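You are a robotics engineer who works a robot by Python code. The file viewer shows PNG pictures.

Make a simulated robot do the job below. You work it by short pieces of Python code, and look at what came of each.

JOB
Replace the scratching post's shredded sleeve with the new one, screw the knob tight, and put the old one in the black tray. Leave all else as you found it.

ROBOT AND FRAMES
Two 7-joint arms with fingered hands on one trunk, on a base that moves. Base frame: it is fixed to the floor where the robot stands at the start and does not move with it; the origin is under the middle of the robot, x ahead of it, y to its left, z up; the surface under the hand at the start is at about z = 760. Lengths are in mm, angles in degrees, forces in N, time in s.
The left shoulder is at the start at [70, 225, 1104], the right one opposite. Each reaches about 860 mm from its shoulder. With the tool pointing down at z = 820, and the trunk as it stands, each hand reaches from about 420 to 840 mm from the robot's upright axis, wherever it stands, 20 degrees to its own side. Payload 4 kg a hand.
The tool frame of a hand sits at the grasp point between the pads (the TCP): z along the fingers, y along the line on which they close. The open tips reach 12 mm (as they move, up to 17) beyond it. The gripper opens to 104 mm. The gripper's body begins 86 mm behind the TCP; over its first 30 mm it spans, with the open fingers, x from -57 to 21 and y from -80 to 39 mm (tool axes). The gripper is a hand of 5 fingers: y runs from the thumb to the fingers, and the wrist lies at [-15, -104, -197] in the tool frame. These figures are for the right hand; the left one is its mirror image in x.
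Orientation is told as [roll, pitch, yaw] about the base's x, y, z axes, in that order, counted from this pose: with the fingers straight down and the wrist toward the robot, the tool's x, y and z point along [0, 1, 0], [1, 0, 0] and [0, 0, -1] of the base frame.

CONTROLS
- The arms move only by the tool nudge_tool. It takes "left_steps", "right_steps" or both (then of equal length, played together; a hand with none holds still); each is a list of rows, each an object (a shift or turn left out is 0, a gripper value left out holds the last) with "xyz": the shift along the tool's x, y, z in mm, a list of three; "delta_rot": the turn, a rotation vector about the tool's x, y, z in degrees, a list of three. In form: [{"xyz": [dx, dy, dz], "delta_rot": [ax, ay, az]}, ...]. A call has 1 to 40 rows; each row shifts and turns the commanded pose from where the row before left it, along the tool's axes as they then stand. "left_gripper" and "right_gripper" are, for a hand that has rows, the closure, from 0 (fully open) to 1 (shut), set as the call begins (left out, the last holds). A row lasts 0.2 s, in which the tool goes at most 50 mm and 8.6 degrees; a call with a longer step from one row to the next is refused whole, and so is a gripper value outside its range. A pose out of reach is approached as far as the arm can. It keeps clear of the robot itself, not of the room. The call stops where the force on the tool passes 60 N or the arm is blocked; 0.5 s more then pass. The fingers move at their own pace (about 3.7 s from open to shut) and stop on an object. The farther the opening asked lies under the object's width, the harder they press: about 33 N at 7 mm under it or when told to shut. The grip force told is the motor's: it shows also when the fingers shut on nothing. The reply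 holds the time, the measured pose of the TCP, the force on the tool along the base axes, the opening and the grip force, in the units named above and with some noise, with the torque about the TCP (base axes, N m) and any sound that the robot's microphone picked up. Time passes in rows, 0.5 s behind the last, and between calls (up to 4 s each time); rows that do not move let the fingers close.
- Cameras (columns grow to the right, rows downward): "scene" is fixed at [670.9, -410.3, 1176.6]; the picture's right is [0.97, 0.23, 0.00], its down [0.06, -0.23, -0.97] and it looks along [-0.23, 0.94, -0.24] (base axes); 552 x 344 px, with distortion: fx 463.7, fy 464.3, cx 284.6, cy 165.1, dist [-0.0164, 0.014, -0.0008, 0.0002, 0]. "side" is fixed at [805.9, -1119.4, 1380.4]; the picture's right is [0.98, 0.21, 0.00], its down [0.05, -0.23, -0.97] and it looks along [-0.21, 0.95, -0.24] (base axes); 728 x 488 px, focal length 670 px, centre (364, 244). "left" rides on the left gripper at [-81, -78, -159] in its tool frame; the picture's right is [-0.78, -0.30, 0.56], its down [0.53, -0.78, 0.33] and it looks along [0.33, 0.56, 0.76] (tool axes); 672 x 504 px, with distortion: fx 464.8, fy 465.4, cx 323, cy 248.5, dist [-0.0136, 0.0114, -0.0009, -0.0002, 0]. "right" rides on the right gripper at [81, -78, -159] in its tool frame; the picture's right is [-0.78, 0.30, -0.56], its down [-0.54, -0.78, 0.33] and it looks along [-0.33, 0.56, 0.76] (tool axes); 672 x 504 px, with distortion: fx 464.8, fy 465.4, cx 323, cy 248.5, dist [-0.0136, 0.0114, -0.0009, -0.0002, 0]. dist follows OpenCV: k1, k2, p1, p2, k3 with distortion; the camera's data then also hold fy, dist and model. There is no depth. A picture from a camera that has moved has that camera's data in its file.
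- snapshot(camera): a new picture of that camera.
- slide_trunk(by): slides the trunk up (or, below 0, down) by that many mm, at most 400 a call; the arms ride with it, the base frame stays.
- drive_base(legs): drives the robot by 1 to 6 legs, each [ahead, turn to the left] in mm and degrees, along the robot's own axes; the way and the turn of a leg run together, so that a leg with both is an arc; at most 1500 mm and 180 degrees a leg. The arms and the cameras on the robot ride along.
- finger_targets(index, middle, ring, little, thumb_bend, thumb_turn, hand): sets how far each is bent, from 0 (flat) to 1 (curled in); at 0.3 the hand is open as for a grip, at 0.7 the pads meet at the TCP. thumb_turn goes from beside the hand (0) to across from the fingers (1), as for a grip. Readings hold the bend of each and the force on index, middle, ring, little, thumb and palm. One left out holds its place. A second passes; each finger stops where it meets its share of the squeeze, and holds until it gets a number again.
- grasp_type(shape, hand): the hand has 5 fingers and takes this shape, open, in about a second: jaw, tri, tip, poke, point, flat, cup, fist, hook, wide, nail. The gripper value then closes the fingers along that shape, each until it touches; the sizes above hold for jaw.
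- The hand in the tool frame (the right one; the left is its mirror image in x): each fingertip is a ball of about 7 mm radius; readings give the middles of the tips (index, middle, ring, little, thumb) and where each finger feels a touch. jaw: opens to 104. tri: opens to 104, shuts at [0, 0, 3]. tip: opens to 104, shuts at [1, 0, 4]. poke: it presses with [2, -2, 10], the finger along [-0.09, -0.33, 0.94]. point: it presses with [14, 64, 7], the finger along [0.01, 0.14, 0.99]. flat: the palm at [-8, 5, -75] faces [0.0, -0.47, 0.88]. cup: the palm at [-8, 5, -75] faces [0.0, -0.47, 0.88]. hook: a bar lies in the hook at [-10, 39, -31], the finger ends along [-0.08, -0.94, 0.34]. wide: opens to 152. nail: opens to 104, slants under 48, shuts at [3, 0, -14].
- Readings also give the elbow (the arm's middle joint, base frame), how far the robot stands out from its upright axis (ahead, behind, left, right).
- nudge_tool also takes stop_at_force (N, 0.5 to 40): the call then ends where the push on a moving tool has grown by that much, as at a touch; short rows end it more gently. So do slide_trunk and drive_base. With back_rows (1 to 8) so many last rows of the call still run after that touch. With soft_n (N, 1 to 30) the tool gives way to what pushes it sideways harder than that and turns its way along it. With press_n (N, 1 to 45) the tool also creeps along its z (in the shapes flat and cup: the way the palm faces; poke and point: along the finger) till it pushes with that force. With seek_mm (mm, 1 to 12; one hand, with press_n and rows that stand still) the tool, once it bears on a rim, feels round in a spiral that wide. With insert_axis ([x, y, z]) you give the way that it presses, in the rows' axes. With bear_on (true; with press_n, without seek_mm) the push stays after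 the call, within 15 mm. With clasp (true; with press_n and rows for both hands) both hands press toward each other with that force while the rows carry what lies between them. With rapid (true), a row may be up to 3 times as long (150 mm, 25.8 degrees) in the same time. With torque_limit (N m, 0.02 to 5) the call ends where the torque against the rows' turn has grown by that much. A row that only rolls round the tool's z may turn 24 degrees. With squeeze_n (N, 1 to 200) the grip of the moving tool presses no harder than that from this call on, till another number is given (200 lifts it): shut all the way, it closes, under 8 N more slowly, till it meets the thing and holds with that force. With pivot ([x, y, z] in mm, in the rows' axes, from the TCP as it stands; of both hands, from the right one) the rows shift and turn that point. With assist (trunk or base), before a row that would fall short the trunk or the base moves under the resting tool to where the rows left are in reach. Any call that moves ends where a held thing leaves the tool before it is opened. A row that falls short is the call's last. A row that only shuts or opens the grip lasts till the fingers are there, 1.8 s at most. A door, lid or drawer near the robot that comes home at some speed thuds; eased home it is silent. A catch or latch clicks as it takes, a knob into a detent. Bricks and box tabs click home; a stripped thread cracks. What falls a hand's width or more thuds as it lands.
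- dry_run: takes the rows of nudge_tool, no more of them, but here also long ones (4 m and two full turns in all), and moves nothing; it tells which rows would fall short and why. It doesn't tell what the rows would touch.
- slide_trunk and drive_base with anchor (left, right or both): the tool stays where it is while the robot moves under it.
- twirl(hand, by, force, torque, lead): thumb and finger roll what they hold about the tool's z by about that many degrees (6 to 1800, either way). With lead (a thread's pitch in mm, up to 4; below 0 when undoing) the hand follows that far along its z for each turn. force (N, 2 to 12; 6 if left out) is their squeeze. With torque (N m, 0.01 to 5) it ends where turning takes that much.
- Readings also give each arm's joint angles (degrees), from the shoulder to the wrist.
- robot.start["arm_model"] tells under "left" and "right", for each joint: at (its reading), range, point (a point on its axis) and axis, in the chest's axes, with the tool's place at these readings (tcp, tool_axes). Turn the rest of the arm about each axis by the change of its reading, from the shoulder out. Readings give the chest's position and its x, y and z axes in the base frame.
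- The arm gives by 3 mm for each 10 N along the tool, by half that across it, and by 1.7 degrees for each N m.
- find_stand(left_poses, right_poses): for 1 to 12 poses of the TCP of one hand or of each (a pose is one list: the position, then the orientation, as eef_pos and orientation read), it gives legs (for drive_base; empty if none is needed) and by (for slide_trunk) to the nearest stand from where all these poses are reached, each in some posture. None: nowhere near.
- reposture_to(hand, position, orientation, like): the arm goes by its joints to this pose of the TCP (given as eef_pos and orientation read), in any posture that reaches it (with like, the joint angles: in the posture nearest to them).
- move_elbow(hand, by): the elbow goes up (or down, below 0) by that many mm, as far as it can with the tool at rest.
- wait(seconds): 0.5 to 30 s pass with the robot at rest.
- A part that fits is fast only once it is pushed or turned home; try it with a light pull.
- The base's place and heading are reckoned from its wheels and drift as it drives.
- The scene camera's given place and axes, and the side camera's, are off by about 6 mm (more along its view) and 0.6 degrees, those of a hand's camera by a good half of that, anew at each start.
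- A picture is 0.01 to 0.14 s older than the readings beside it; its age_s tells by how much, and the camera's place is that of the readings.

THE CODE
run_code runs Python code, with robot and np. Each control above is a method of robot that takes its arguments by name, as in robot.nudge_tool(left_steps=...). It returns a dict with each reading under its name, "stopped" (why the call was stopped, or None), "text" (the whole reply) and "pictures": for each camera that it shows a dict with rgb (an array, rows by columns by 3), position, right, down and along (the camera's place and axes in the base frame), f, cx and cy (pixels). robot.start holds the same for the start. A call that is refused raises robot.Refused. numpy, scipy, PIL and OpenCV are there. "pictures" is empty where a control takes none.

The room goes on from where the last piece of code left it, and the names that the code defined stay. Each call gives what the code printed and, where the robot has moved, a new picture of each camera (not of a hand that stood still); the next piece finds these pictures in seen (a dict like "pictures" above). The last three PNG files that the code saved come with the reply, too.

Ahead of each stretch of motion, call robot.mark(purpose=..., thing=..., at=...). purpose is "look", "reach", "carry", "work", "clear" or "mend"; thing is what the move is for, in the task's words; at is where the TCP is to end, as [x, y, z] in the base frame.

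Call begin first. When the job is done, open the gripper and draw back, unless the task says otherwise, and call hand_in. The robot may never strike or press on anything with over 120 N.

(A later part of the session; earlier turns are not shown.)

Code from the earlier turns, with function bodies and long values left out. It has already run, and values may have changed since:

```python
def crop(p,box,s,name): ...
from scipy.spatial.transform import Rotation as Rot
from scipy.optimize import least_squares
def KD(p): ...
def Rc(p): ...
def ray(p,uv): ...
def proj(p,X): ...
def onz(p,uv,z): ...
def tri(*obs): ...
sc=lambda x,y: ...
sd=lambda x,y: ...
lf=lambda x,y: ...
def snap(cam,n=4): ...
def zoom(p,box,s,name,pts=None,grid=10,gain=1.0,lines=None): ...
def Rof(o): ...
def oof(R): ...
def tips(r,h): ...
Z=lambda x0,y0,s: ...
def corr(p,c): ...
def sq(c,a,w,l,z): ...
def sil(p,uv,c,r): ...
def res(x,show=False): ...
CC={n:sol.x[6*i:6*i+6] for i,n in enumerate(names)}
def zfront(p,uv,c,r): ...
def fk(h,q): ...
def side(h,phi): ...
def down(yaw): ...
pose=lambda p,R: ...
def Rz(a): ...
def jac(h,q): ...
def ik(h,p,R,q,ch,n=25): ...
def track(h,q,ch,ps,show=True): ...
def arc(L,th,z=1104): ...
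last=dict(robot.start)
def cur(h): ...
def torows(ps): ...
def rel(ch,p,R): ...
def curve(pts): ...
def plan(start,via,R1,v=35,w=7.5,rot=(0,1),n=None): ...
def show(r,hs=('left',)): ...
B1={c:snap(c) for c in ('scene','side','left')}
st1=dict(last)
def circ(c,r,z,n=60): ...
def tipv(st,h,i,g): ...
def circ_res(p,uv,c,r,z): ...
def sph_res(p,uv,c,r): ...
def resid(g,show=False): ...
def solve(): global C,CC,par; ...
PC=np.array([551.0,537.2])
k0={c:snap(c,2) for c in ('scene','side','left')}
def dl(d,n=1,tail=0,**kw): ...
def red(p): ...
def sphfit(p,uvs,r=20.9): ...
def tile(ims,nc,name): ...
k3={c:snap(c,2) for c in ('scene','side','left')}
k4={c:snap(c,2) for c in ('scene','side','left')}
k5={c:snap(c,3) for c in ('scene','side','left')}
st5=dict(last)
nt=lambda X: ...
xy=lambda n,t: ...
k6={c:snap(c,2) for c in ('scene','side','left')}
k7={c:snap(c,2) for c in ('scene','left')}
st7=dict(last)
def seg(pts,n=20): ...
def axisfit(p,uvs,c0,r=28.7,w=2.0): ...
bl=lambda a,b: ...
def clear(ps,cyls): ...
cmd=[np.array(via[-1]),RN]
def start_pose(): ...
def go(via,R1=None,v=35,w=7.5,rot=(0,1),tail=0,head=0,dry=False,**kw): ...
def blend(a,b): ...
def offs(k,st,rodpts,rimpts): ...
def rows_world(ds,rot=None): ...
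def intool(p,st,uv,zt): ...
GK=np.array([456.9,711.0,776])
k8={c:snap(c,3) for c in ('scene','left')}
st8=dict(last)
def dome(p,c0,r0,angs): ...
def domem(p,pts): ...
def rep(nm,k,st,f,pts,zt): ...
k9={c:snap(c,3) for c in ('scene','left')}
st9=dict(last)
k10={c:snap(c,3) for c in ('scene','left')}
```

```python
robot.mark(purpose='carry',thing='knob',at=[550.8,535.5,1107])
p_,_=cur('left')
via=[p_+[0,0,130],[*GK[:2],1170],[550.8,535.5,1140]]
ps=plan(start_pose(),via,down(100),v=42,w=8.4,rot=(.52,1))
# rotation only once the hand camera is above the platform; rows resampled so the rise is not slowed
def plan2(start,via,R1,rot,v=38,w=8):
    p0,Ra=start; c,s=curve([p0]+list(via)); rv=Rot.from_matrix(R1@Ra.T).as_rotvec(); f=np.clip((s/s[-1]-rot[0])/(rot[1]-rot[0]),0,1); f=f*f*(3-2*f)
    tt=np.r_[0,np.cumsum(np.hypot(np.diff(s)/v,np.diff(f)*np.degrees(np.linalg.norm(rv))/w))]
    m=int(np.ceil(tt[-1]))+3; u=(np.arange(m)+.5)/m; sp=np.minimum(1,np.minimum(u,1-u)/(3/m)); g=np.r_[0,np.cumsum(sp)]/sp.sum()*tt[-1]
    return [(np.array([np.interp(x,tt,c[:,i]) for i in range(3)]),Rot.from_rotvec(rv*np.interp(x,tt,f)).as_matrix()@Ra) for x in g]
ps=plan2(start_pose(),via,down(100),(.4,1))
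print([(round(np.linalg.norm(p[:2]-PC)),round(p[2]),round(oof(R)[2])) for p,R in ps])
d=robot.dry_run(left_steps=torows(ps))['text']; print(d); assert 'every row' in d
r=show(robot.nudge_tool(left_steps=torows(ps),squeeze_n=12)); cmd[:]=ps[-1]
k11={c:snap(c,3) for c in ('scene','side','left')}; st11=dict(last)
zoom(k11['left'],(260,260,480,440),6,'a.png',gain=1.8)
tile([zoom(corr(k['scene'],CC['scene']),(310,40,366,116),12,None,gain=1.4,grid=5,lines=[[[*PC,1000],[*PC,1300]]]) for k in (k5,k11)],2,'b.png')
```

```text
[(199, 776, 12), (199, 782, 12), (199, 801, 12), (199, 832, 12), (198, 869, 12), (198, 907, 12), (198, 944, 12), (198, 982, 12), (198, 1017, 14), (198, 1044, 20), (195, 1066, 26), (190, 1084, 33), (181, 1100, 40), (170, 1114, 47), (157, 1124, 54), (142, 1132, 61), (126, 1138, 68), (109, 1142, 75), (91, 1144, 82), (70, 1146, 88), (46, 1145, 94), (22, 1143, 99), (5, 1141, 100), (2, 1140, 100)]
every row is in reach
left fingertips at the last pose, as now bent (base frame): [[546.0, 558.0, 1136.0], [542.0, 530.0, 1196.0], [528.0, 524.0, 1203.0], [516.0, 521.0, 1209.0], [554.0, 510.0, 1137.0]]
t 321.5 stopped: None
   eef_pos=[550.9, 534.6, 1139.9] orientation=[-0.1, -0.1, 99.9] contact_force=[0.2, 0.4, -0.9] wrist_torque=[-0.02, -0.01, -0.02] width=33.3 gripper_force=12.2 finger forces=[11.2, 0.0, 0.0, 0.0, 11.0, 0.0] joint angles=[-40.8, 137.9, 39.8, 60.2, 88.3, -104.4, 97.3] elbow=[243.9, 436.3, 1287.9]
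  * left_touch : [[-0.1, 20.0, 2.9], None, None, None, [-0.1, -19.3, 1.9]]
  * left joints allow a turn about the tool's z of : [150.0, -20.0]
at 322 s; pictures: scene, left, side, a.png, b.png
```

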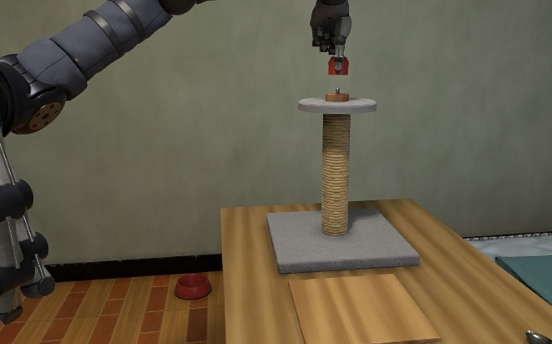

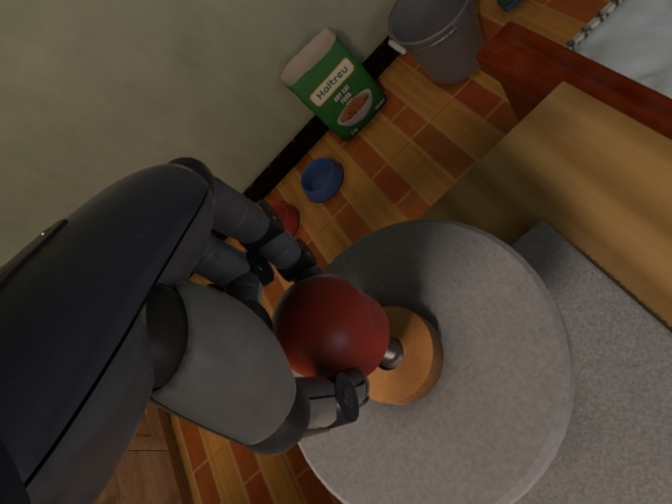

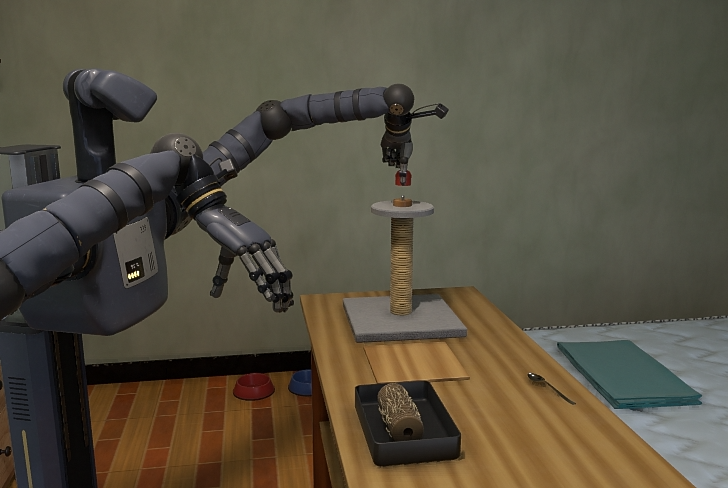

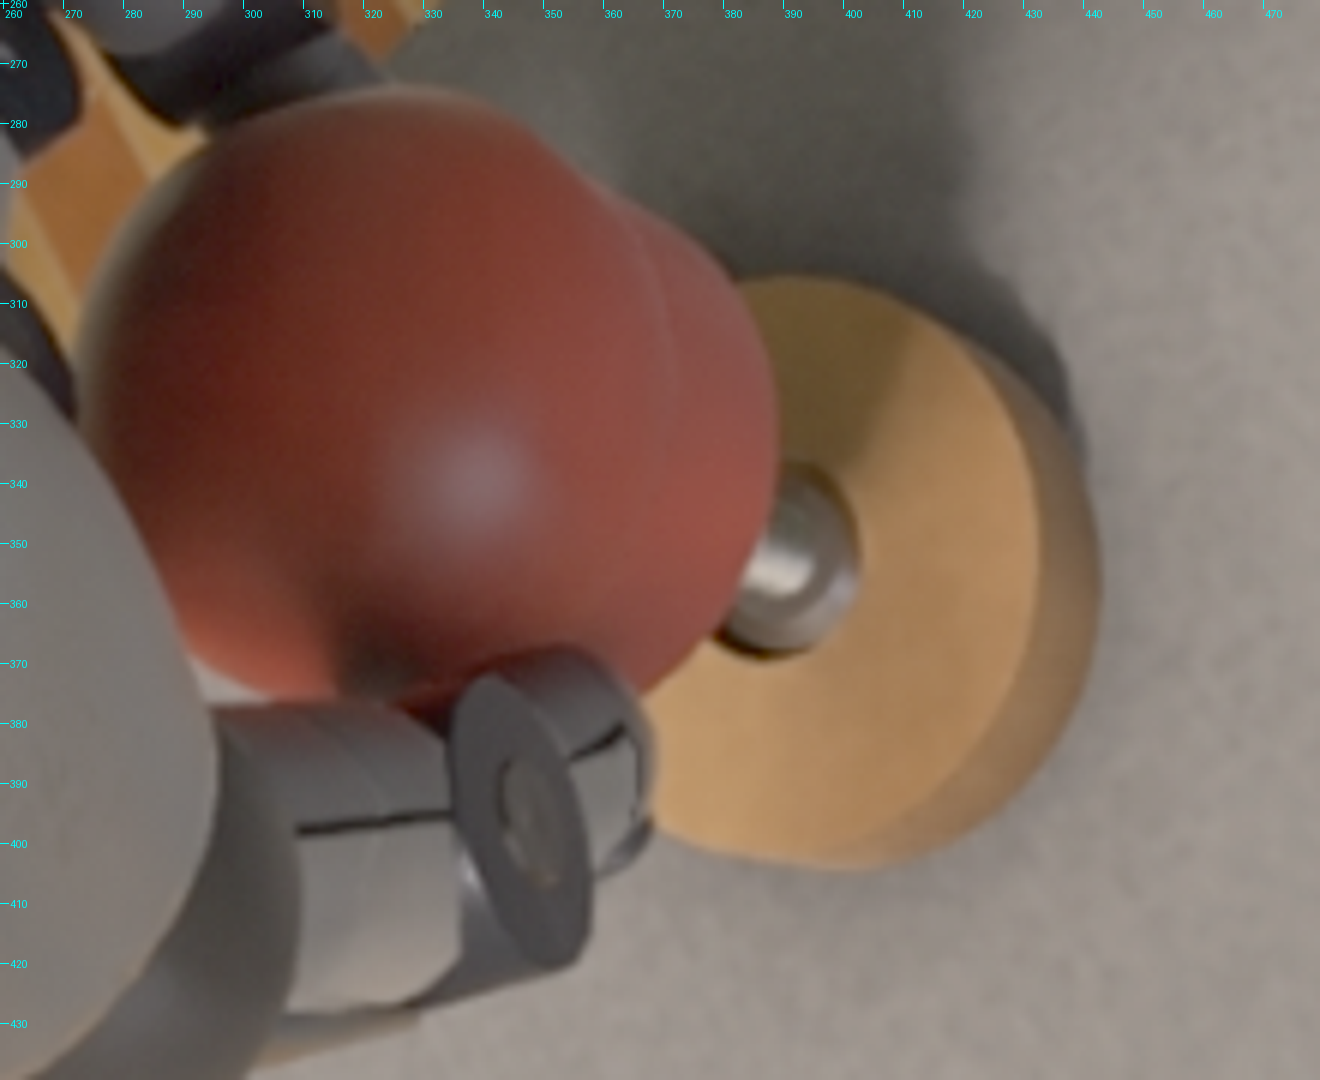

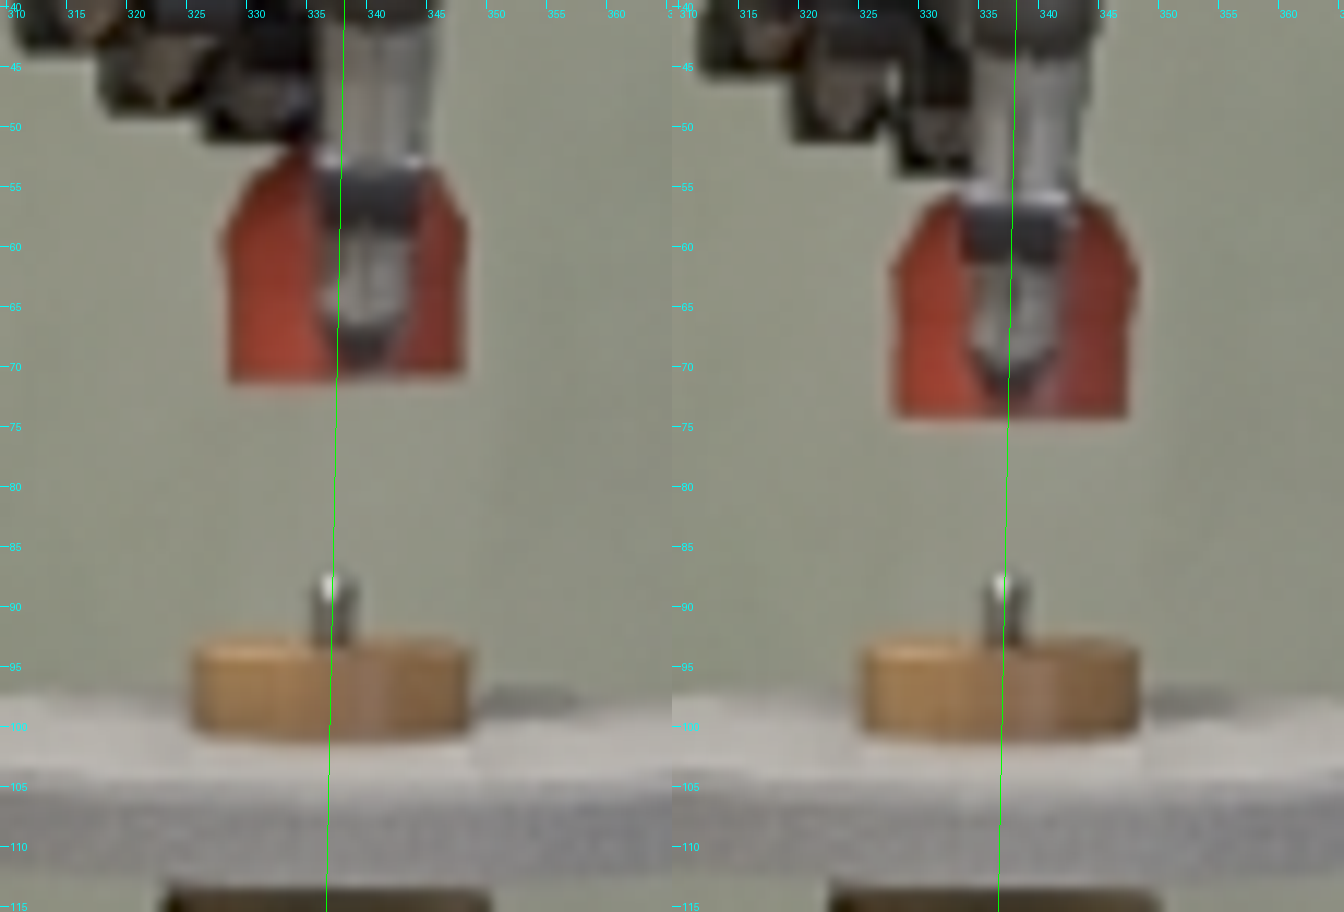

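```python
f=Z(260,260,6); p=corr(k11['left'],CC['left']); lat=np.array([-.125,.99]); T=np.array(st11['left_eef_pos'])
def online(p,uv):
    o,d=ray(p,uv); s=np.linalg.solve(np.array([lat,-d[:2]]).T,o[:2]-PC); return round(s[0],2),round(o[2]+s[1]*d[2],1)
x,e=domem(k11['left'],[f(*a) for a in [(405,84),(250,118),(135,215),(73,380),(520,122),(230,678),(185,625)]]); print('dome',x,e,online(p,x[:2]))
b=least_squares(lambda s:[circ_res(p,f(*u),PC+s[0]*lat,20.0,s[1]) for u in [(640,200),(690,232),(750,305),(780,430),(760,545),(700,642),(655,685)]],[0,1124]); print('bottom',b.x,b.fun)
print('hole',online(p,f(772,560)),'rod',online(p,f(785,567)))
b=least_squares(lambda s:[circ_res(p,f(*u),PC+[-.7,0]+s[0]*lat,24.0,s[1]) for u in [(800,272),(900,297),(990,375),(1039,540),(990,725),(900,818),(690,838)]],[0,1085]); print('collar',b.x,b.fun)
p=corr(k3['left'],CC['left'])
zoom(k11['left'],(365,325,415,380),16,'a.png',gain=1.8,grid=5)
```

```text
dome [323.29 325.01  50.45] 1.4555205219045158 (np.float64(-3.33), np.float64(1148.2))
bottom [  -3.93 1130.55] [-0.48 -0.54  0.13  0.53  0.45 -0.43 -0.64]
hole (np.float64(-5.55), np.float64(1093.0)) rod (np.float64(-5.79), np.float64(1090.9))
collar [  -4.44 1092.53] [-1.31 -0.9  -0.32 -0.6  -0.2  -0.04 -1.46]
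at 322 s; pictures: a.png
```

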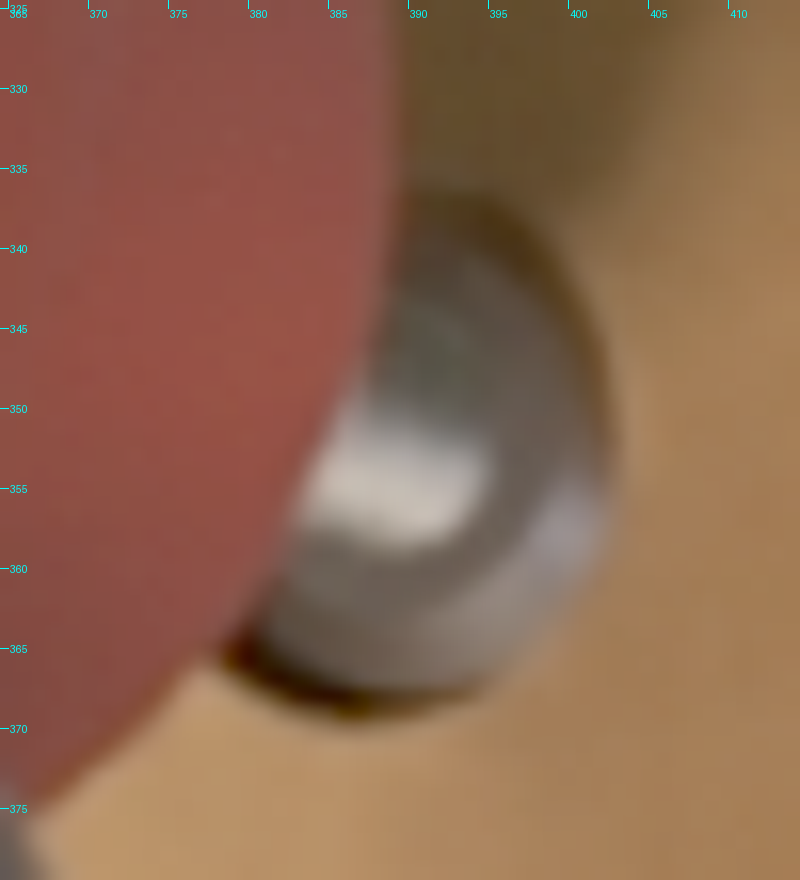

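```python
r=show(robot.nudge_tool(left_steps=rows_world([[0,-.6,-5],[0,-.5,-5],[0,0,-5],[0,0,-4]]+[[0,0,-2.5]]*8),stop_at_force=3)); cmd[:]=None,None
k12={c:snap(c,3) for c in ('scene','side','left')}; st12=dict(last)
tile([zoom(k['scene'],(320,60,356,106),12,None,gain=1.4,grid=5) for k in (k3,k4,k12)]+[zoom(k['side'],(384,170,420,215),12,None,gain=1.4,grid=5) for k in (k3,k4,k12)],3,'a.png')
tile([zoom(k['left'],(260,260,440,420),4,None,gain=1.8) for k in (k3,k12)],2,'b.png')
```

```text
t 324.4 stopped: stopped in row 12 (left hand): the force on the tool changed by as much as was asked; the commanded pose now lies on the row's line, as far along as the tool got
   eef_pos=[550.6, 534.0, 1106.1] orientation=[-0.1, -0.2, 99.8] contact_force=[1.9, 2.8, -0.1] wrist_torque=[0.1, 0.0, 0.02] width=33.6 gripper_force=11.9 finger forces=[12.6, 0.0, 0.0, 0.1, 10.6, 0.0] joint angles=[-41.6, 135.4, 39.0, 65.7, 87.8, -102.2, 101.8] elbow=[242.2, 447.4, 1275.5]
  * left_touch : [[-0.4, 19.5, 4.3], None, None, None, [0.3, -19.6, 2.1]]
  * left joints allow a turn about the tool's z of : [160.0, -30.0]
  * stopped in row 12 (left hand) : the force on the tool changed by as much as was asked; the commanded pose now lies on the row's line, as far along as the tool got
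at 324 s; pictures: scene, left, side, a.png, b.png
```

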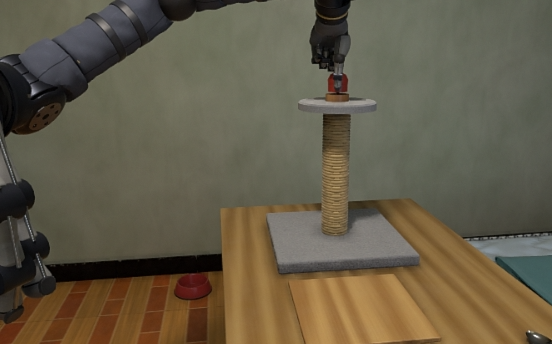

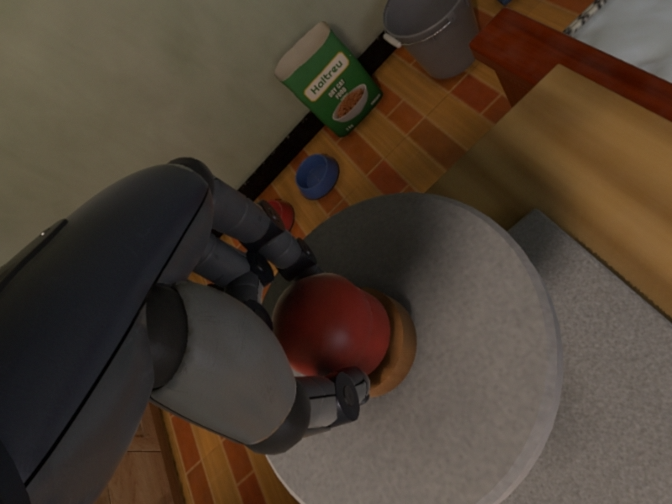

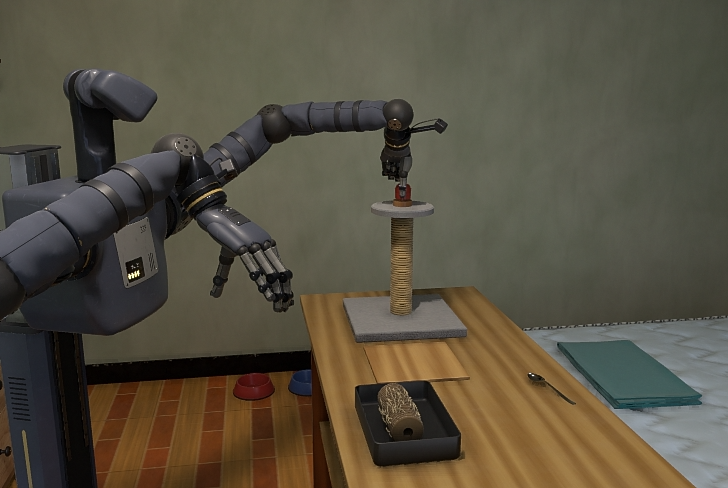

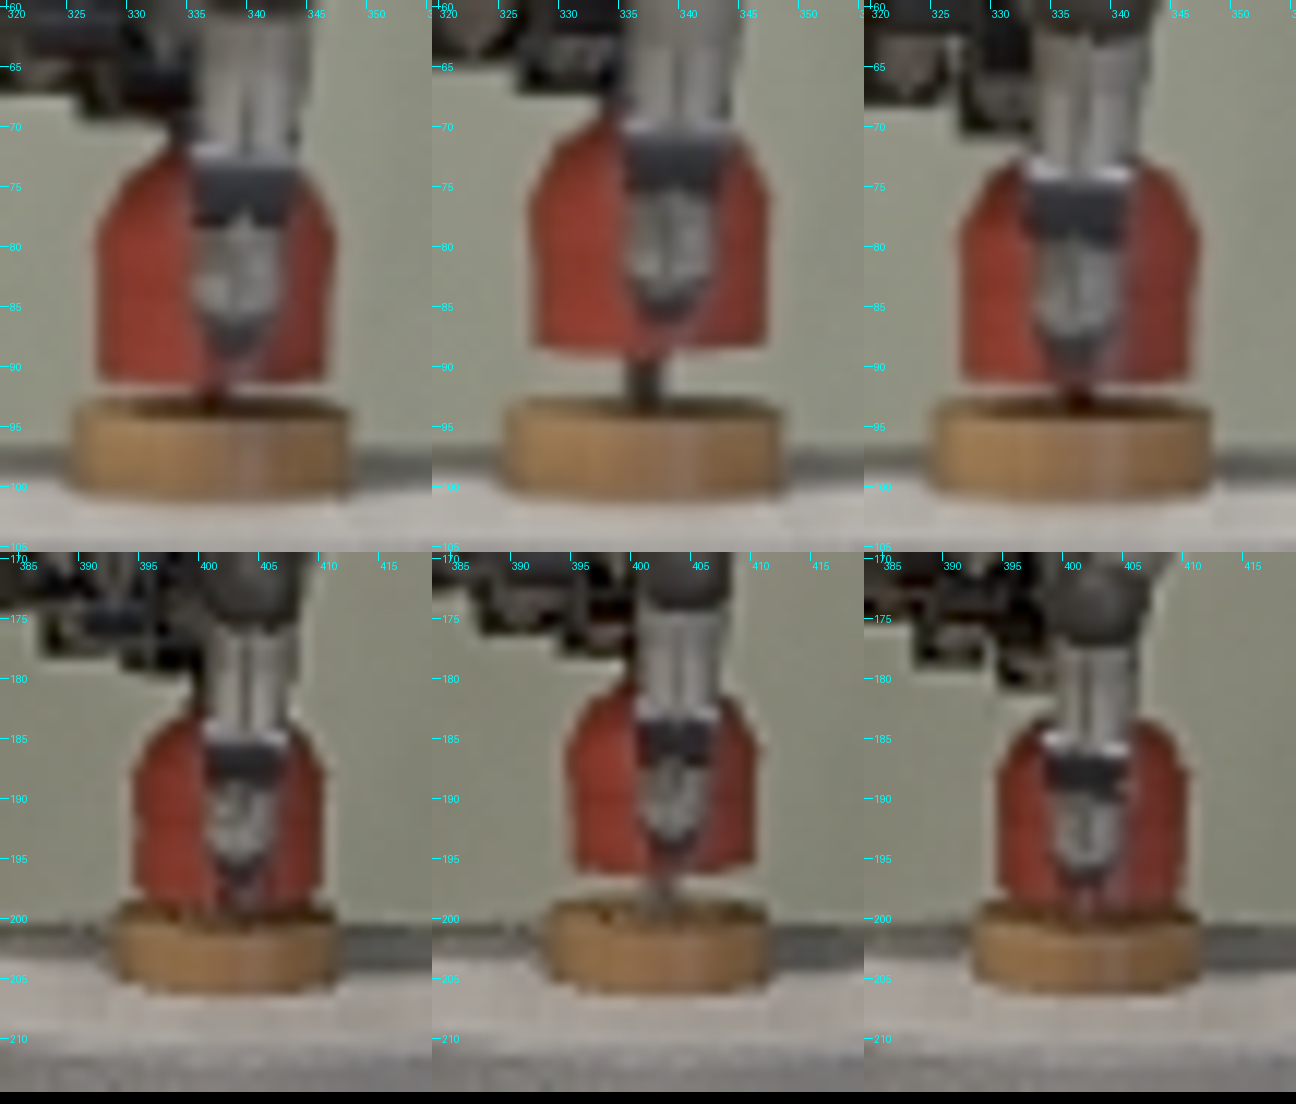

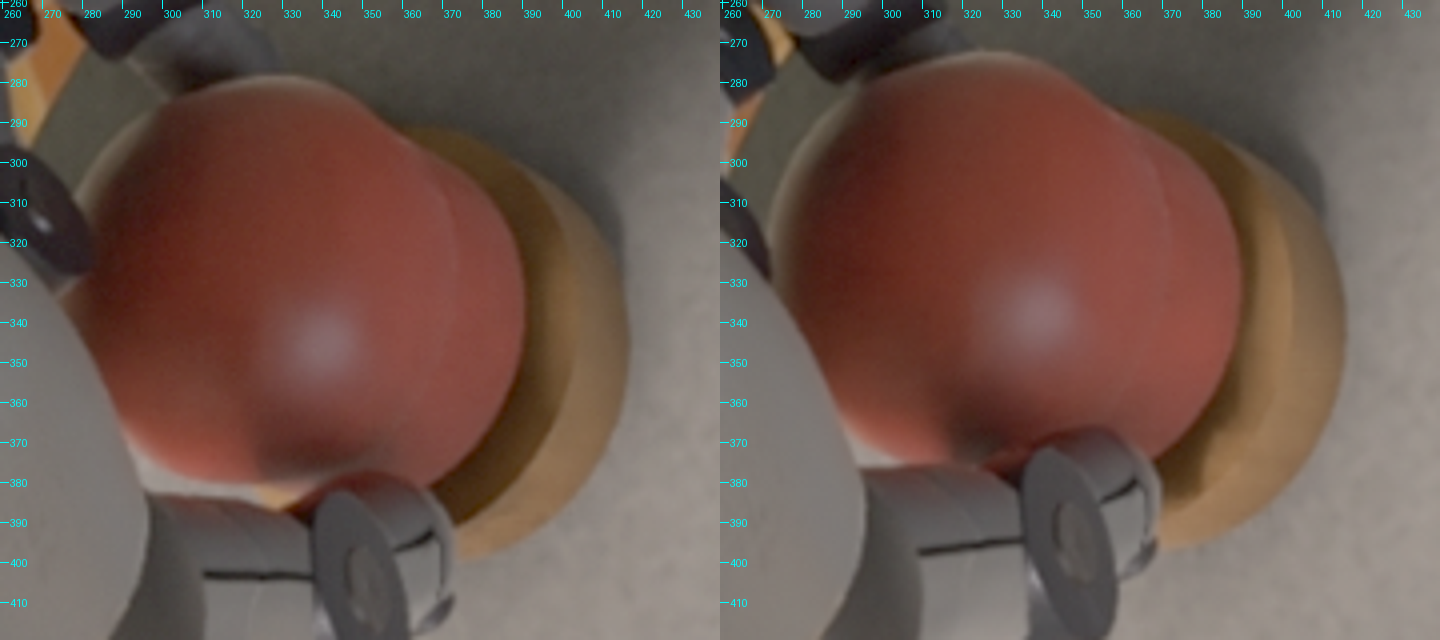

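```python
robot.mark(purpose='work',thing='knob',at=[551,536,1101])
r0_=rows_world([[.4,.9,0]])[0]; r0_['delta_rot']=[0,0,6]
rows=[r0_]+[dict(delta_rot=[0,0,12])]*10+[dict(delta_rot=[0,0,6])]
d=robot.dry_run(left_steps=rows)['text']; print(d); assert 'every row' in d
r=show(robot.nudge_tool(left_steps=rows,press_n=4,torque_limit=0.3))
k13={c:snap(c,3) for c in ('scene','side','left')}
tile([zoom(k['scene'],(314,60,362,106),12,None,gain=1.4,grid=5) for k in (k12,k13)]+[zoom(k['left'],(260,260,440,420),3,None,gain=1.8) for k in (k12,k13)],2,'a.png')
```

```text
every row is in reach
left fingertips at the last pose, as now bent (base frame): [[571.0, 522.0, 1102.0], [554.0, 543.0, 1165.0], [560.0, 558.0, 1171.0], [566.0, 568.0, 1177.0], [530.0, 547.0, 1103.0]]
t 327.3 stopped: None
   eef_pos=[552.3, 534.6, 1104.9] orientation=[0.5, 0.0, -32.1] contact_force=[3.2, 3.2, 4.4] wrist_torque=[0.03, -0.01, 0.05] width=33.7 gripper_force=12.4 finger forces=[11.2, 0.0, 0.1, 0.1, 11.1, 0.0] joint angles=[-43.1, 115.3, 54.0, 56.3, 126.6, -79.3, -43.8] elbow=[184.6, 517.7, 1207.9]
  * left_touch : [[0.9, 19.8, 4.6], None, None, None, [0.3, -18.9, 2.5]]
  * left joints allow a turn about the tool's z of : [30.0, -160.0]
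at 327 s; pictures: scene, left, side, a.png
```

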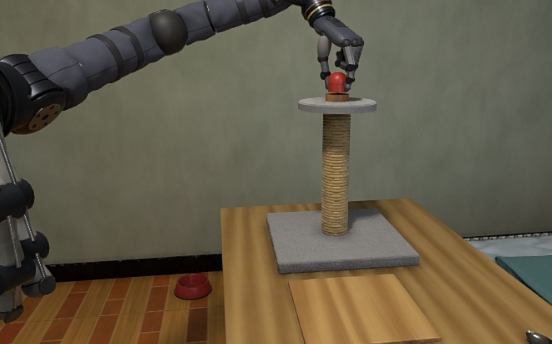

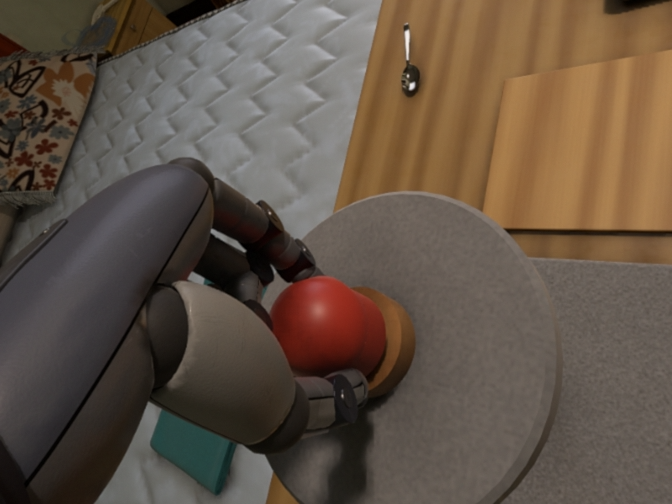

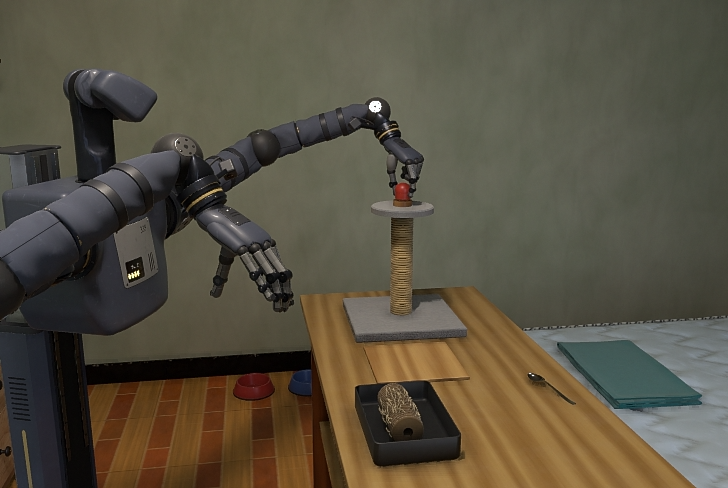

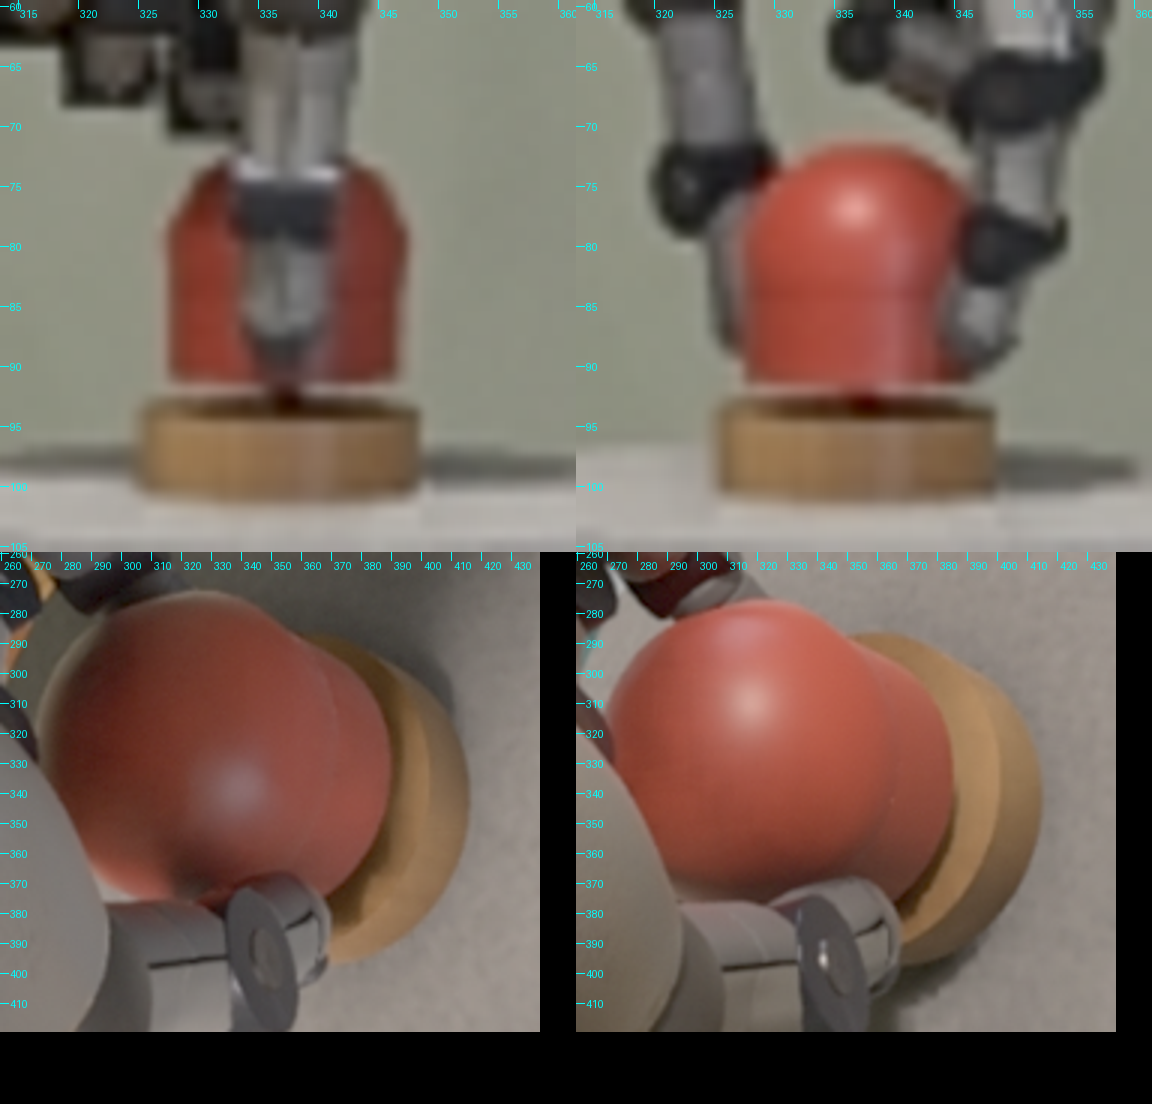

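```python
def ktop(p):
    a=p['rgb'].astype(float)[64:84,335:339]; m=((a[...,0]-a[...,1])/(a[...,0]+a[...,1])).mean(1); i=np.argmax(m>0.2)
    return 64+i-1+(0.2-m[i-1])/(m[i]-m[i-1])
KT0=ktop(B1['scene']); gap=lambda p:round((KT0-ktop(p))*2.02,2)
print('gap',gap(k13['scene']))
def brief(r):
    last.update({k:v for k,v in r.items() if k!='pictures'})
    print('  t',r['clock'],r['stopped'],r['left_eef_pos'],r['left_orientation'],'F',r['left_contact_force'],'T',r['left_wrist_torque'],'w',r['left_width'],r['left_finger forces'],{k:v for k,v in r.items() if 'sound' in k or 'heard' in k}); return r
def rolls(total,step):
    n=int(np.ceil(abs(total)/step)); return [dict(delta_rot=[0,0,float(total/n)])]*n
def stroke(z,corr_xy,press=None,tl=0.25,sq=12,y0=100,amp=132,step=15):
    yaw=last['left_orientation'][2]; dz=float(np.clip(z-last['left_eef_pos'][2],-2,2))
    first=rows_world([[corr_xy[0],corr_xy[1],dz]])[0]; first['delta_rot']=[0,0,-6]
    r=brief(robot.nudge_tool(left_steps=[{},{},{},first]+rolls(-(y0-yaw-12),18)+[dict(delta_rot=[0,0,-6])],left_gripper=0.52)); assert not r['stopped']
    r=brief(robot.nudge_tool(left_steps=[{}],left_gripper=1,squeeze_n=sq)); assert r['left_gripper_force']>sq*.6
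    kw=dict(press_n=press) if press else {}
    r=brief(robot.nudge_tool(left_steps=[dict(delta_rot=[0,0,6])]+rolls(amp-12,step)+[dict(delta_rot=[0,0,6])],torque_limit=tl,**kw))
    g=gap(snap('scene',4)); print('gap',g); return r,g
r,g=stroke(1106.5,[.6,1.0],press=3)
```

```text
gap 4.86
  t 331.9 None [549.7, 534.5, 1104.2] [0.0, -0.1, 100.0] F [-0.1, 0.3, 0.4] T [-0.01, -0.02, -0.01] w 49.0 [0.0, 0.1, 0.1, 0.0, 0.0, 0.1] {}
  t 333.4 None [550.0, 535.0, 1104.0] [0.0, -0.1, 100.0] F [0.5, 0.7, 0.9] T [-0.02, -0.02, -0.02] w 33.0 [11.8, 0.1, 0.0, 0.0, 10.7, 0.0] {}
  t 335.8 None [550.7, 536.1, 1103.9] [0.6, -0.2, -31.9] F [0.9, 2.1, 2.8] T [0.04, 0.02, 0.05] w 32.7 [12.0, 0.0, 0.0, 0.1, 12.5, 0.1] {}
gap 4.47
at 336 s; pictures: scene, side
```

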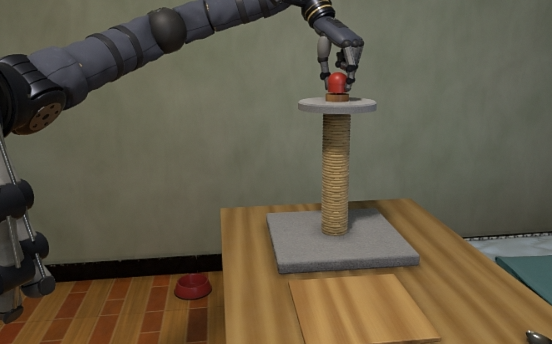

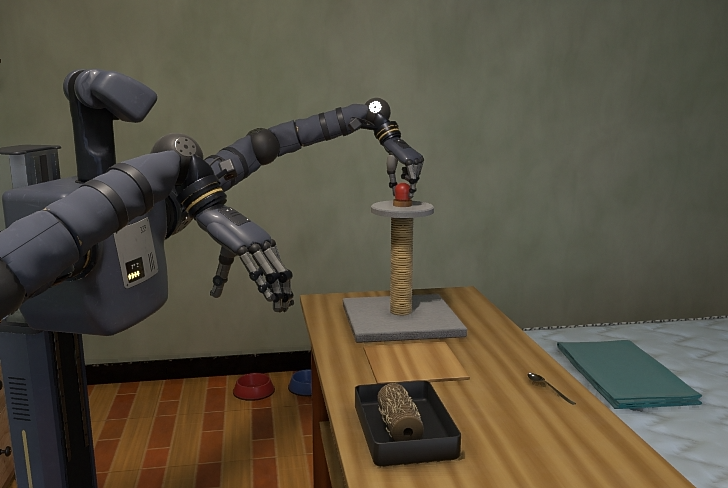

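```python
def stroke2(dz,cxy=(0,0),**kw): return stroke(last['left_eef_pos'][2]+dz,cxy,**kw)
r,g=stroke2(1.2,[.1,.3])
for i in range(5):
    if r['stopped']: break
    g0=g; r,g=stroke2(-.45)
    if g>g0-.05 and i>0 or np.linalg.norm(r['left_contact_force'])>7: break
```

```text
t 339.4 None [550.0, 535.0, 1104.7] [-0.2, -0.3, 100.1] F [-1.1, -1.3, 0.8] T [0.02, 0.02, -0.01] w 49.7 [0.1, 0.7, 0.0, 0.0, 0.0, 0.1] {}
  t 340.9 None [550.0, 535.3, 1104.6] [-0.1, -0.4, 100.0] F [-1.2, -0.5, 1.6] T [0.03, 0.03, 0.0] w 32.9 [6.0, 0.0, 0.0, 0.0, 5.6, 0.0] {}
Traceback (most recent call last):
  File "code67", line 3, in <module>
    r,g=stroke2(1.2,[.1,.3])
        ~~~~~~~^^^^^^^^^^^^^
  File "code67", line 2, in stroke2
    def stroke2(dz,cxy=(0,0),**kw): return stroke(last['left_eef_pos'][2]+dz,cxy,**kw)
                                           ~~~~~~^^^^^^^^^^^^^^^^^^^^^^^^^^^^^^^^^^^^^
  File "code66", line 16, in stroke
    r=brief(robot.nudge_tool(left_steps=[{}],left_gripper=1,squeeze_n=sq)); assert r['left_gripper_force']>sq*.6
                                                                                   ^^^^^^^^^^^^^^^^^^^^^^^^^^^^^
AssertionError
at 341 s; pictures: scene, left, side
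```

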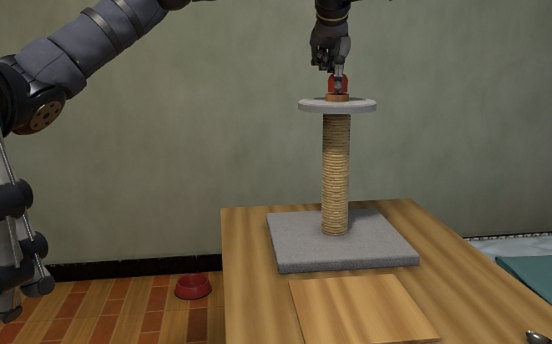

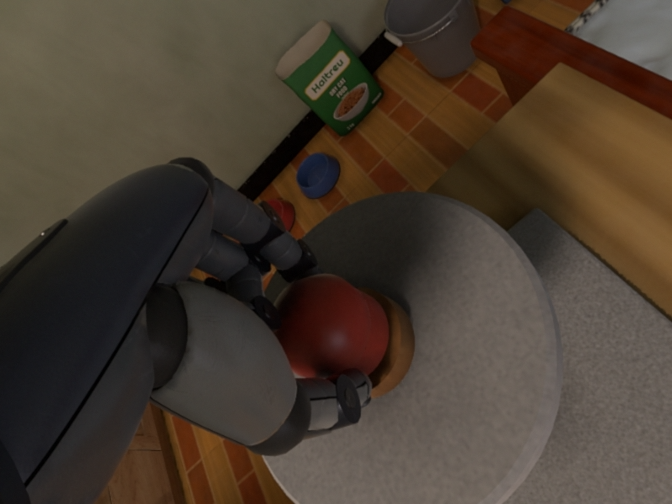

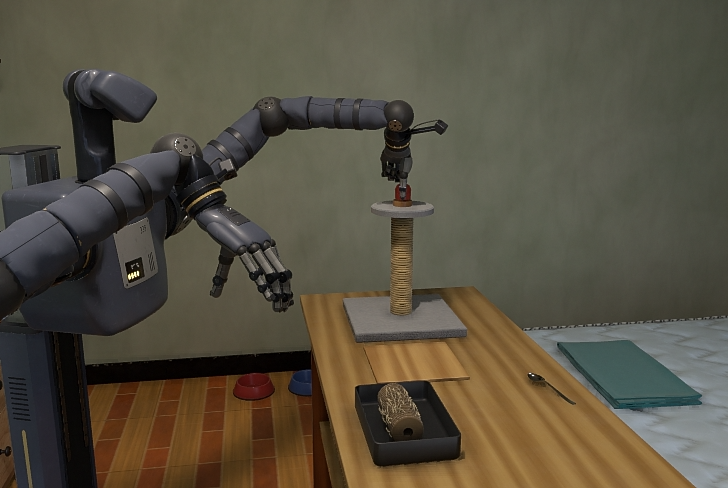

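```python
def turn(amp=132,step=15,tl=0.25,**kw):
    r=brief(robot.nudge_tool(left_steps=[dict(delta_rot=[0,0,min(6,step)])]+rolls(amp-2*min(6,step),step)+[dict(delta_rot=[0,0,min(6,step)])],torque_limit=tl,**kw))
    g=gap(snap('scene',4)); print('gap',g); return r,g
def regrip(dz,cxy=(0,0),sq=12,y0=100):
    yaw=last['left_orientation'][2]
    first=rows_world([[cxy[0],cxy[1],dz]])[0]; first['delta_rot']=[0,0,-6]
    r=brief(robot.nudge_tool(left_steps=[{},{},{},first]+rolls(-(y0-yaw-12),18)+[dict(delta_rot=[0,0,-6])],left_gripper=0.535)); assert not r['stopped']
    r=brief(robot.nudge_tool(left_steps=[{}],left_gripper=1,squeeze_n=sq)); assert r['left_finger forces'][0]>2
r,g=turn()
for i,dz in enumerate([.6,0,-.3,-.45,-.45]):
    if r['stopped'] or np.linalg.norm(r['left_contact_force'])>7: break
    regrip(dz); r,g=turn()
```

```text
t 343.4 None [551.2, 534.4, 1102.5] [0.0, -0.2, -32.5] F [0.9, 2.2, -0.2] T [0.0, 0.01, 0.03] w 32.4 [10.4, 0.0, 0.0, 0.1, 10.9, 0.0] {}
gap 3.67
  t 347.1 None [551.1, 533.0, 1104.1] [-0.2, 0.3, 100.3] F [0.3, 0.4, -0.3] T [-0.01, -0.01, 0.0] w 48.8 [0.0, 0.1, 0.0, 0.1, 0.0, 0.1] {}
  t 348.6 None [551.5, 535.4, 1103.6] [-0.2, 0.1, 100.1] F [-0.2, 1.9, 0.0] T [-0.02, 0.01, -0.01] w 35.4 [8.8, 0.0, 0.0, 0.0, 7.4, 0.1] {}
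  t 351.1 None [551.9, 535.6, 1103.2] [0.2, -0.2, -31.8] F [0.5, 3.1, 0.3] T [0.0, -0.01, 0.05] w 34.7 [10.4, 0.0, 0.0, 0.0, 11.3, 0.1] {}
gap 3.16
  t 354.7 None [550.2, 534.9, 1103.0] [0.1, 0.0, 100.4] F [-1.1, -0.1, -0.2] T [-0.02, 0.02, 0.0] w 47.6 [0.0, 0.3, 0.1, 0.1, 0.1, 0.1] {}
  t 356.2 None [550.2, 535.3, 1101.6] [0.1, 0.1, 100.3] F [-0.7, 0.9, -0.9] T [0.02, 0.01, 0.02] w 33.1 [11.6, 0.1, 0.0, 0.0, 10.6, 0.0] {}
  t 358.7 None [552.2, 535.4, 1103.9] [-0.1, -0.1, -32.0] F [2.9, 2.7, 0.2] T [0.05, -0.02, 0.06] w 32.0 [7.7, 0.0, 0.0, 0.1, 6.5, 0.0] {}
gap 2.94
  t 362.3 None [550.5, 533.5, 1103.2] [-0.1, -0.1, 100.4] F [-0.5, 0.4, 0.1] T [-0.01, 0.01, 0.02] w 48.0 [0.0, 0.0, 0.0, 0.0, 0.0, 0.1] {}
  t 363.8 None [550.3, 535.6, 1101.2] [-0.1, -0.2, 100.1] F [-0.3, 2.1, -1.6] T [0.07, -0.01, 0.0] w 32.8 [12.5, 0.1, 0.0, 0.0, 10.7, 0.0] {}
  t 366.3 None [551.6, 535.7, 1101.3] [0.1, -0.3, -31.9] F [1.9, 2.5, 0.2] T [0.01, 0.01, 0.05] w 31.2 [11.7, 0.1, 0.1, 0.0, 11.7, 0.0] {}
gap 2.43
  t 370.0 None [550.6, 533.7, 1102.9] [-0.1, 0.0, 100.2] F [-0.3, 0.2, 0.1] T [0.03, -0.01, 0.0] w 48.8 [0.0, 0.2, 0.0, 0.0, 0.0, 0.1] {}
  t 371.5 None [551.0, 534.0, 1102.6] [0.0, 0.0, 100.1] F [0.1, 0.2, 0.1] T [0.03, -0.04, -0.02] w 35.3 [11.1, 0.0, 0.0, 0.1, 10.3, 0.0] {}
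  t 374.0 None [550.3, 535.6, 1101.3] [-0.1, -0.2, -32.1] F [-1.5, 1.9, 0.0] T [0.0, 0.01, 0.04] w 33.7 [10.0, 0.0, 0.0, 0.1, 11.5, 0.0] {}
gap 1.73
  t 377.7 None [551.0, 535.6, 1101.9] [0.0, 0.1, 100.2] F [-0.4, 0.7, 0.2] T [0.0, 0.01, 0.03] w 47.9 [0.0, 0.0, 0.0, 0.0, 0.1, 0.0] {}
  t 379.2 None [551.5, 535.7, 1101.5] [0.1, -0.1, 100.0] F [-1.0, 0.6, -0.5] T [0.03, 0.01, 0.02] w 34.2 [10.3, 0.0, 0.1, 0.0, 10.8, 0.0] {}
  t 381.6 None [550.9, 535.6, 1101.3] [-0.1, -0.4, -31.8] F [1.5, 1.4, 0.2] T [-0.02, 0.02, 0.04] w 34.1 [11.3, 0.1, 0.0, 0.0, 11.3, 0.1] {}
gap 1.19
at 382 s; pictures: scene, left, side
```

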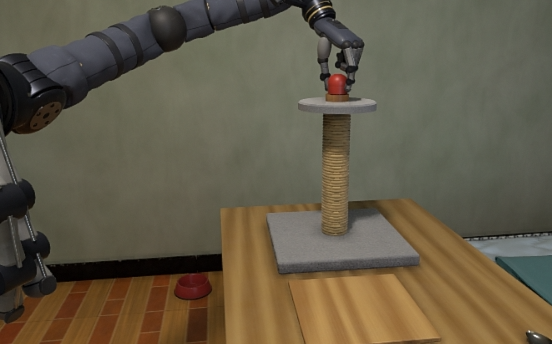

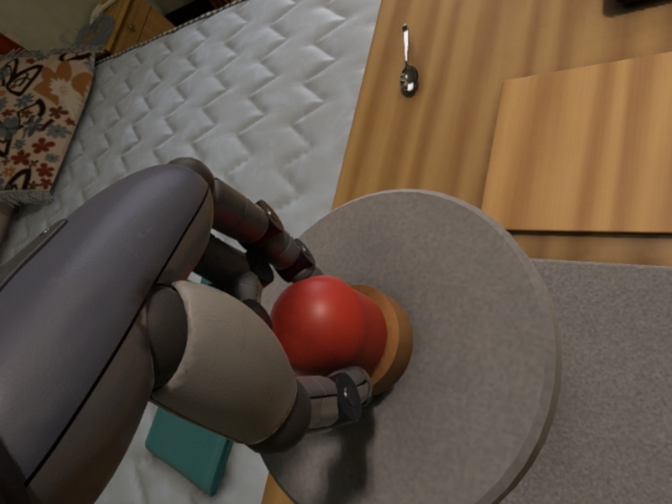

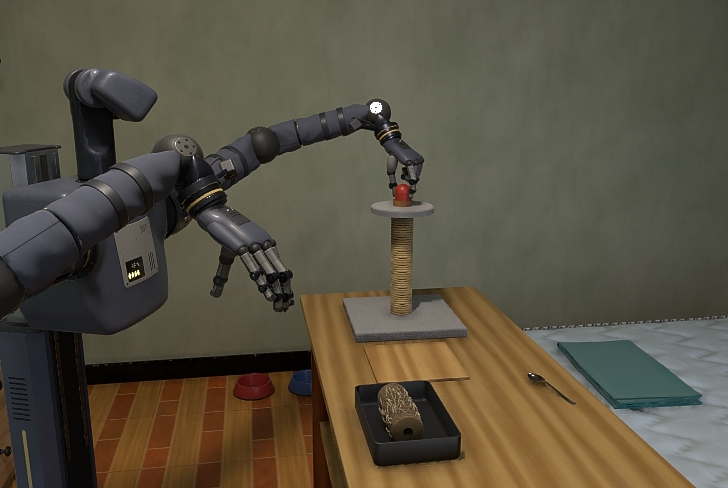

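```python
for i,(dz,step,cxy) in enumerate([(-.3,14,(.1,.4)),(-.4,10,(0,0)),(-.4,8,(0,0)),(-.3,8,(0,0))]):
    regrip(dz,cxy,sq=16); r,g=turn(step=step,tl=0.2)
    if r['stopped'] or np.linalg.norm(r['left_contact_force'])>7 or r['left_wrist_torque'][2]>.15: break
show(r)
k14={c:snap(c,3) for c in ('scene','side','left')}
tile([zoom(k['scene'],(314,60,362,106),12,None,gain=1.4,grid=5) for k in (B1,k14)],2,'a.png')
```

```text
t 385.4 None [552.5, 535.4, 1102.3] [-0.1, 0.0, 99.9] F [-0.3, 1.2, 0.7] T [0.02, 0.01, 0.02] w 46.9 [0.0, 0.0, 0.0, 0.0, 0.1, 0.1] {}
  t 386.9 None [551.4, 534.7, 1101.4] [-0.1, 0.0, 99.6] F [-0.1, 1.1, -0.6] T [0.0, -0.01, -0.06] w 32.5 [15.3, 0.0, 0.1, 0.0, 14.2, 0.1] {}
  t 389.6 None [551.4, 534.4, 1101.0] [0.0, -0.4, -32.0] F [0.0, 1.0, -0.7] T [0.02, -0.04, 0.07] w 31.6 [15.3, 0.0, 0.0, 0.0, 16.0, 0.0] {}
gap 0.93
  t 393.2 None [551.3, 534.2, 1101.6] [-0.1, 0.2, 100.1] F [0.1, 0.3, 0.7] T [-0.02, 0.0, -0.01] w 47.9 [0.1, 0.0, 0.0, 0.0, 0.0, 0.0] {}
  t 394.9 None [551.4, 534.8, 1101.5] [-0.2, 0.2, 99.8] F [1.2, 1.0, 0.3] T [0.02, -0.02, -0.04] w 33.2 [8.8, 0.1, 0.0, 0.0, 8.0, 0.1] {}
  t 398.8 None [551.4, 534.7, 1101.1] [0.0, -0.2, -32.1] F [1.2, -0.8, -0.8] T [0.0, -0.05, 0.01] w 33.1 [15.2, 0.0, 0.0, 0.0, 14.5, 0.0] {}
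gap 0.43
  t 403.2 None [550.9, 535.4, 1101.2] [0.0, 0.2, 100.2] F [0.0, -0.7, 0.9] T [-0.01, -0.01, 0.08] w 47.1 [0.0, 0.8, 0.0, 0.0, 0.0, 0.0] {}
  t 405.4 None [550.7, 536.1, 1100.6] [0.0, 0.2, 100.2] F [-0.8, 0.5, 0.3] T [0.0, 0.03, 0.0] w 32.3 [15.2, 0.1, 0.0, 0.1, 13.6, 0.1] {}
  t 409.1 None [552.0, 535.7, 1100.1] [0.1, -0.3, -32.0] F [0.4, 1.5, -3.4] T [-0.02, -0.02, 0.04] w 31.0 [15.2, 0.1, 0.0, 0.1, 15.0, 0.0] {}
gap -0.32
  t 412.8 None [551.7, 535.5, 1102.4] [-0.1, 0.1, 100.2] F [-0.3, 0.0, -0.4] T [0.02, 0.01, -0.05] w 47.7 [0.0, 0.0, 0.0, 0.1, 0.0, 0.0] {}
  t 414.3 None [551.4, 535.5, 1101.1] [0.1, 0.1, 99.9] F [0.5, 0.8, 0.5] T [0.05, 0.02, -0.05] w 32.5 [15.9, 0.1, 0.0, 0.1, 14.3, 0.1] {}
  t 417.3 stopped in row 9 (left hand): the torque grew by the amount asked; the commanded pose is now the measured one [551.7, 535.1, 1100.8] [-0.1, 0.0, 34.9] F [-1.1, 1.7, 0.3] T [0.03, -0.04, 0.18] w 31.6 [15.4, 0.0, 0.0, 0.0, 15.1, 0.0] {}
gap -0.85
t 417.3 stopped: stopped in row 9 (left hand): the torque grew by the amount asked; the commanded pose is now the measured one
   eef_pos=[551.7, 535.1, 1100.8] orientation=[-0.1, 0.0, 34.9] contact_force=[-1.1, 1.7, 0.3] wrist_torque=[0.03, -0.04, 0.18] width=31.6 gripper_force=16.3 finger forces=[15.4, 0.0, 0.0, 0.0, 15.1, 0.0] joint angles=[-23.4, 118.2, 31.1, 83.0, 89.4, -70.4, 45.6] elbow=[149.3, 509.4, 1249.4]
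  * left_touch : [[0.4, 19.4, 4.8], None, None, None, [-1.8, -19.4, 2.3]]
  * left joints allow a turn about the tool's z of : [100.0, -90.0]
  * stopped in row 9 (left hand) : the torque grew by the amount asked; the commanded pose is now the measured one
at 417 s; pictures: scene, left, side, a.png
```

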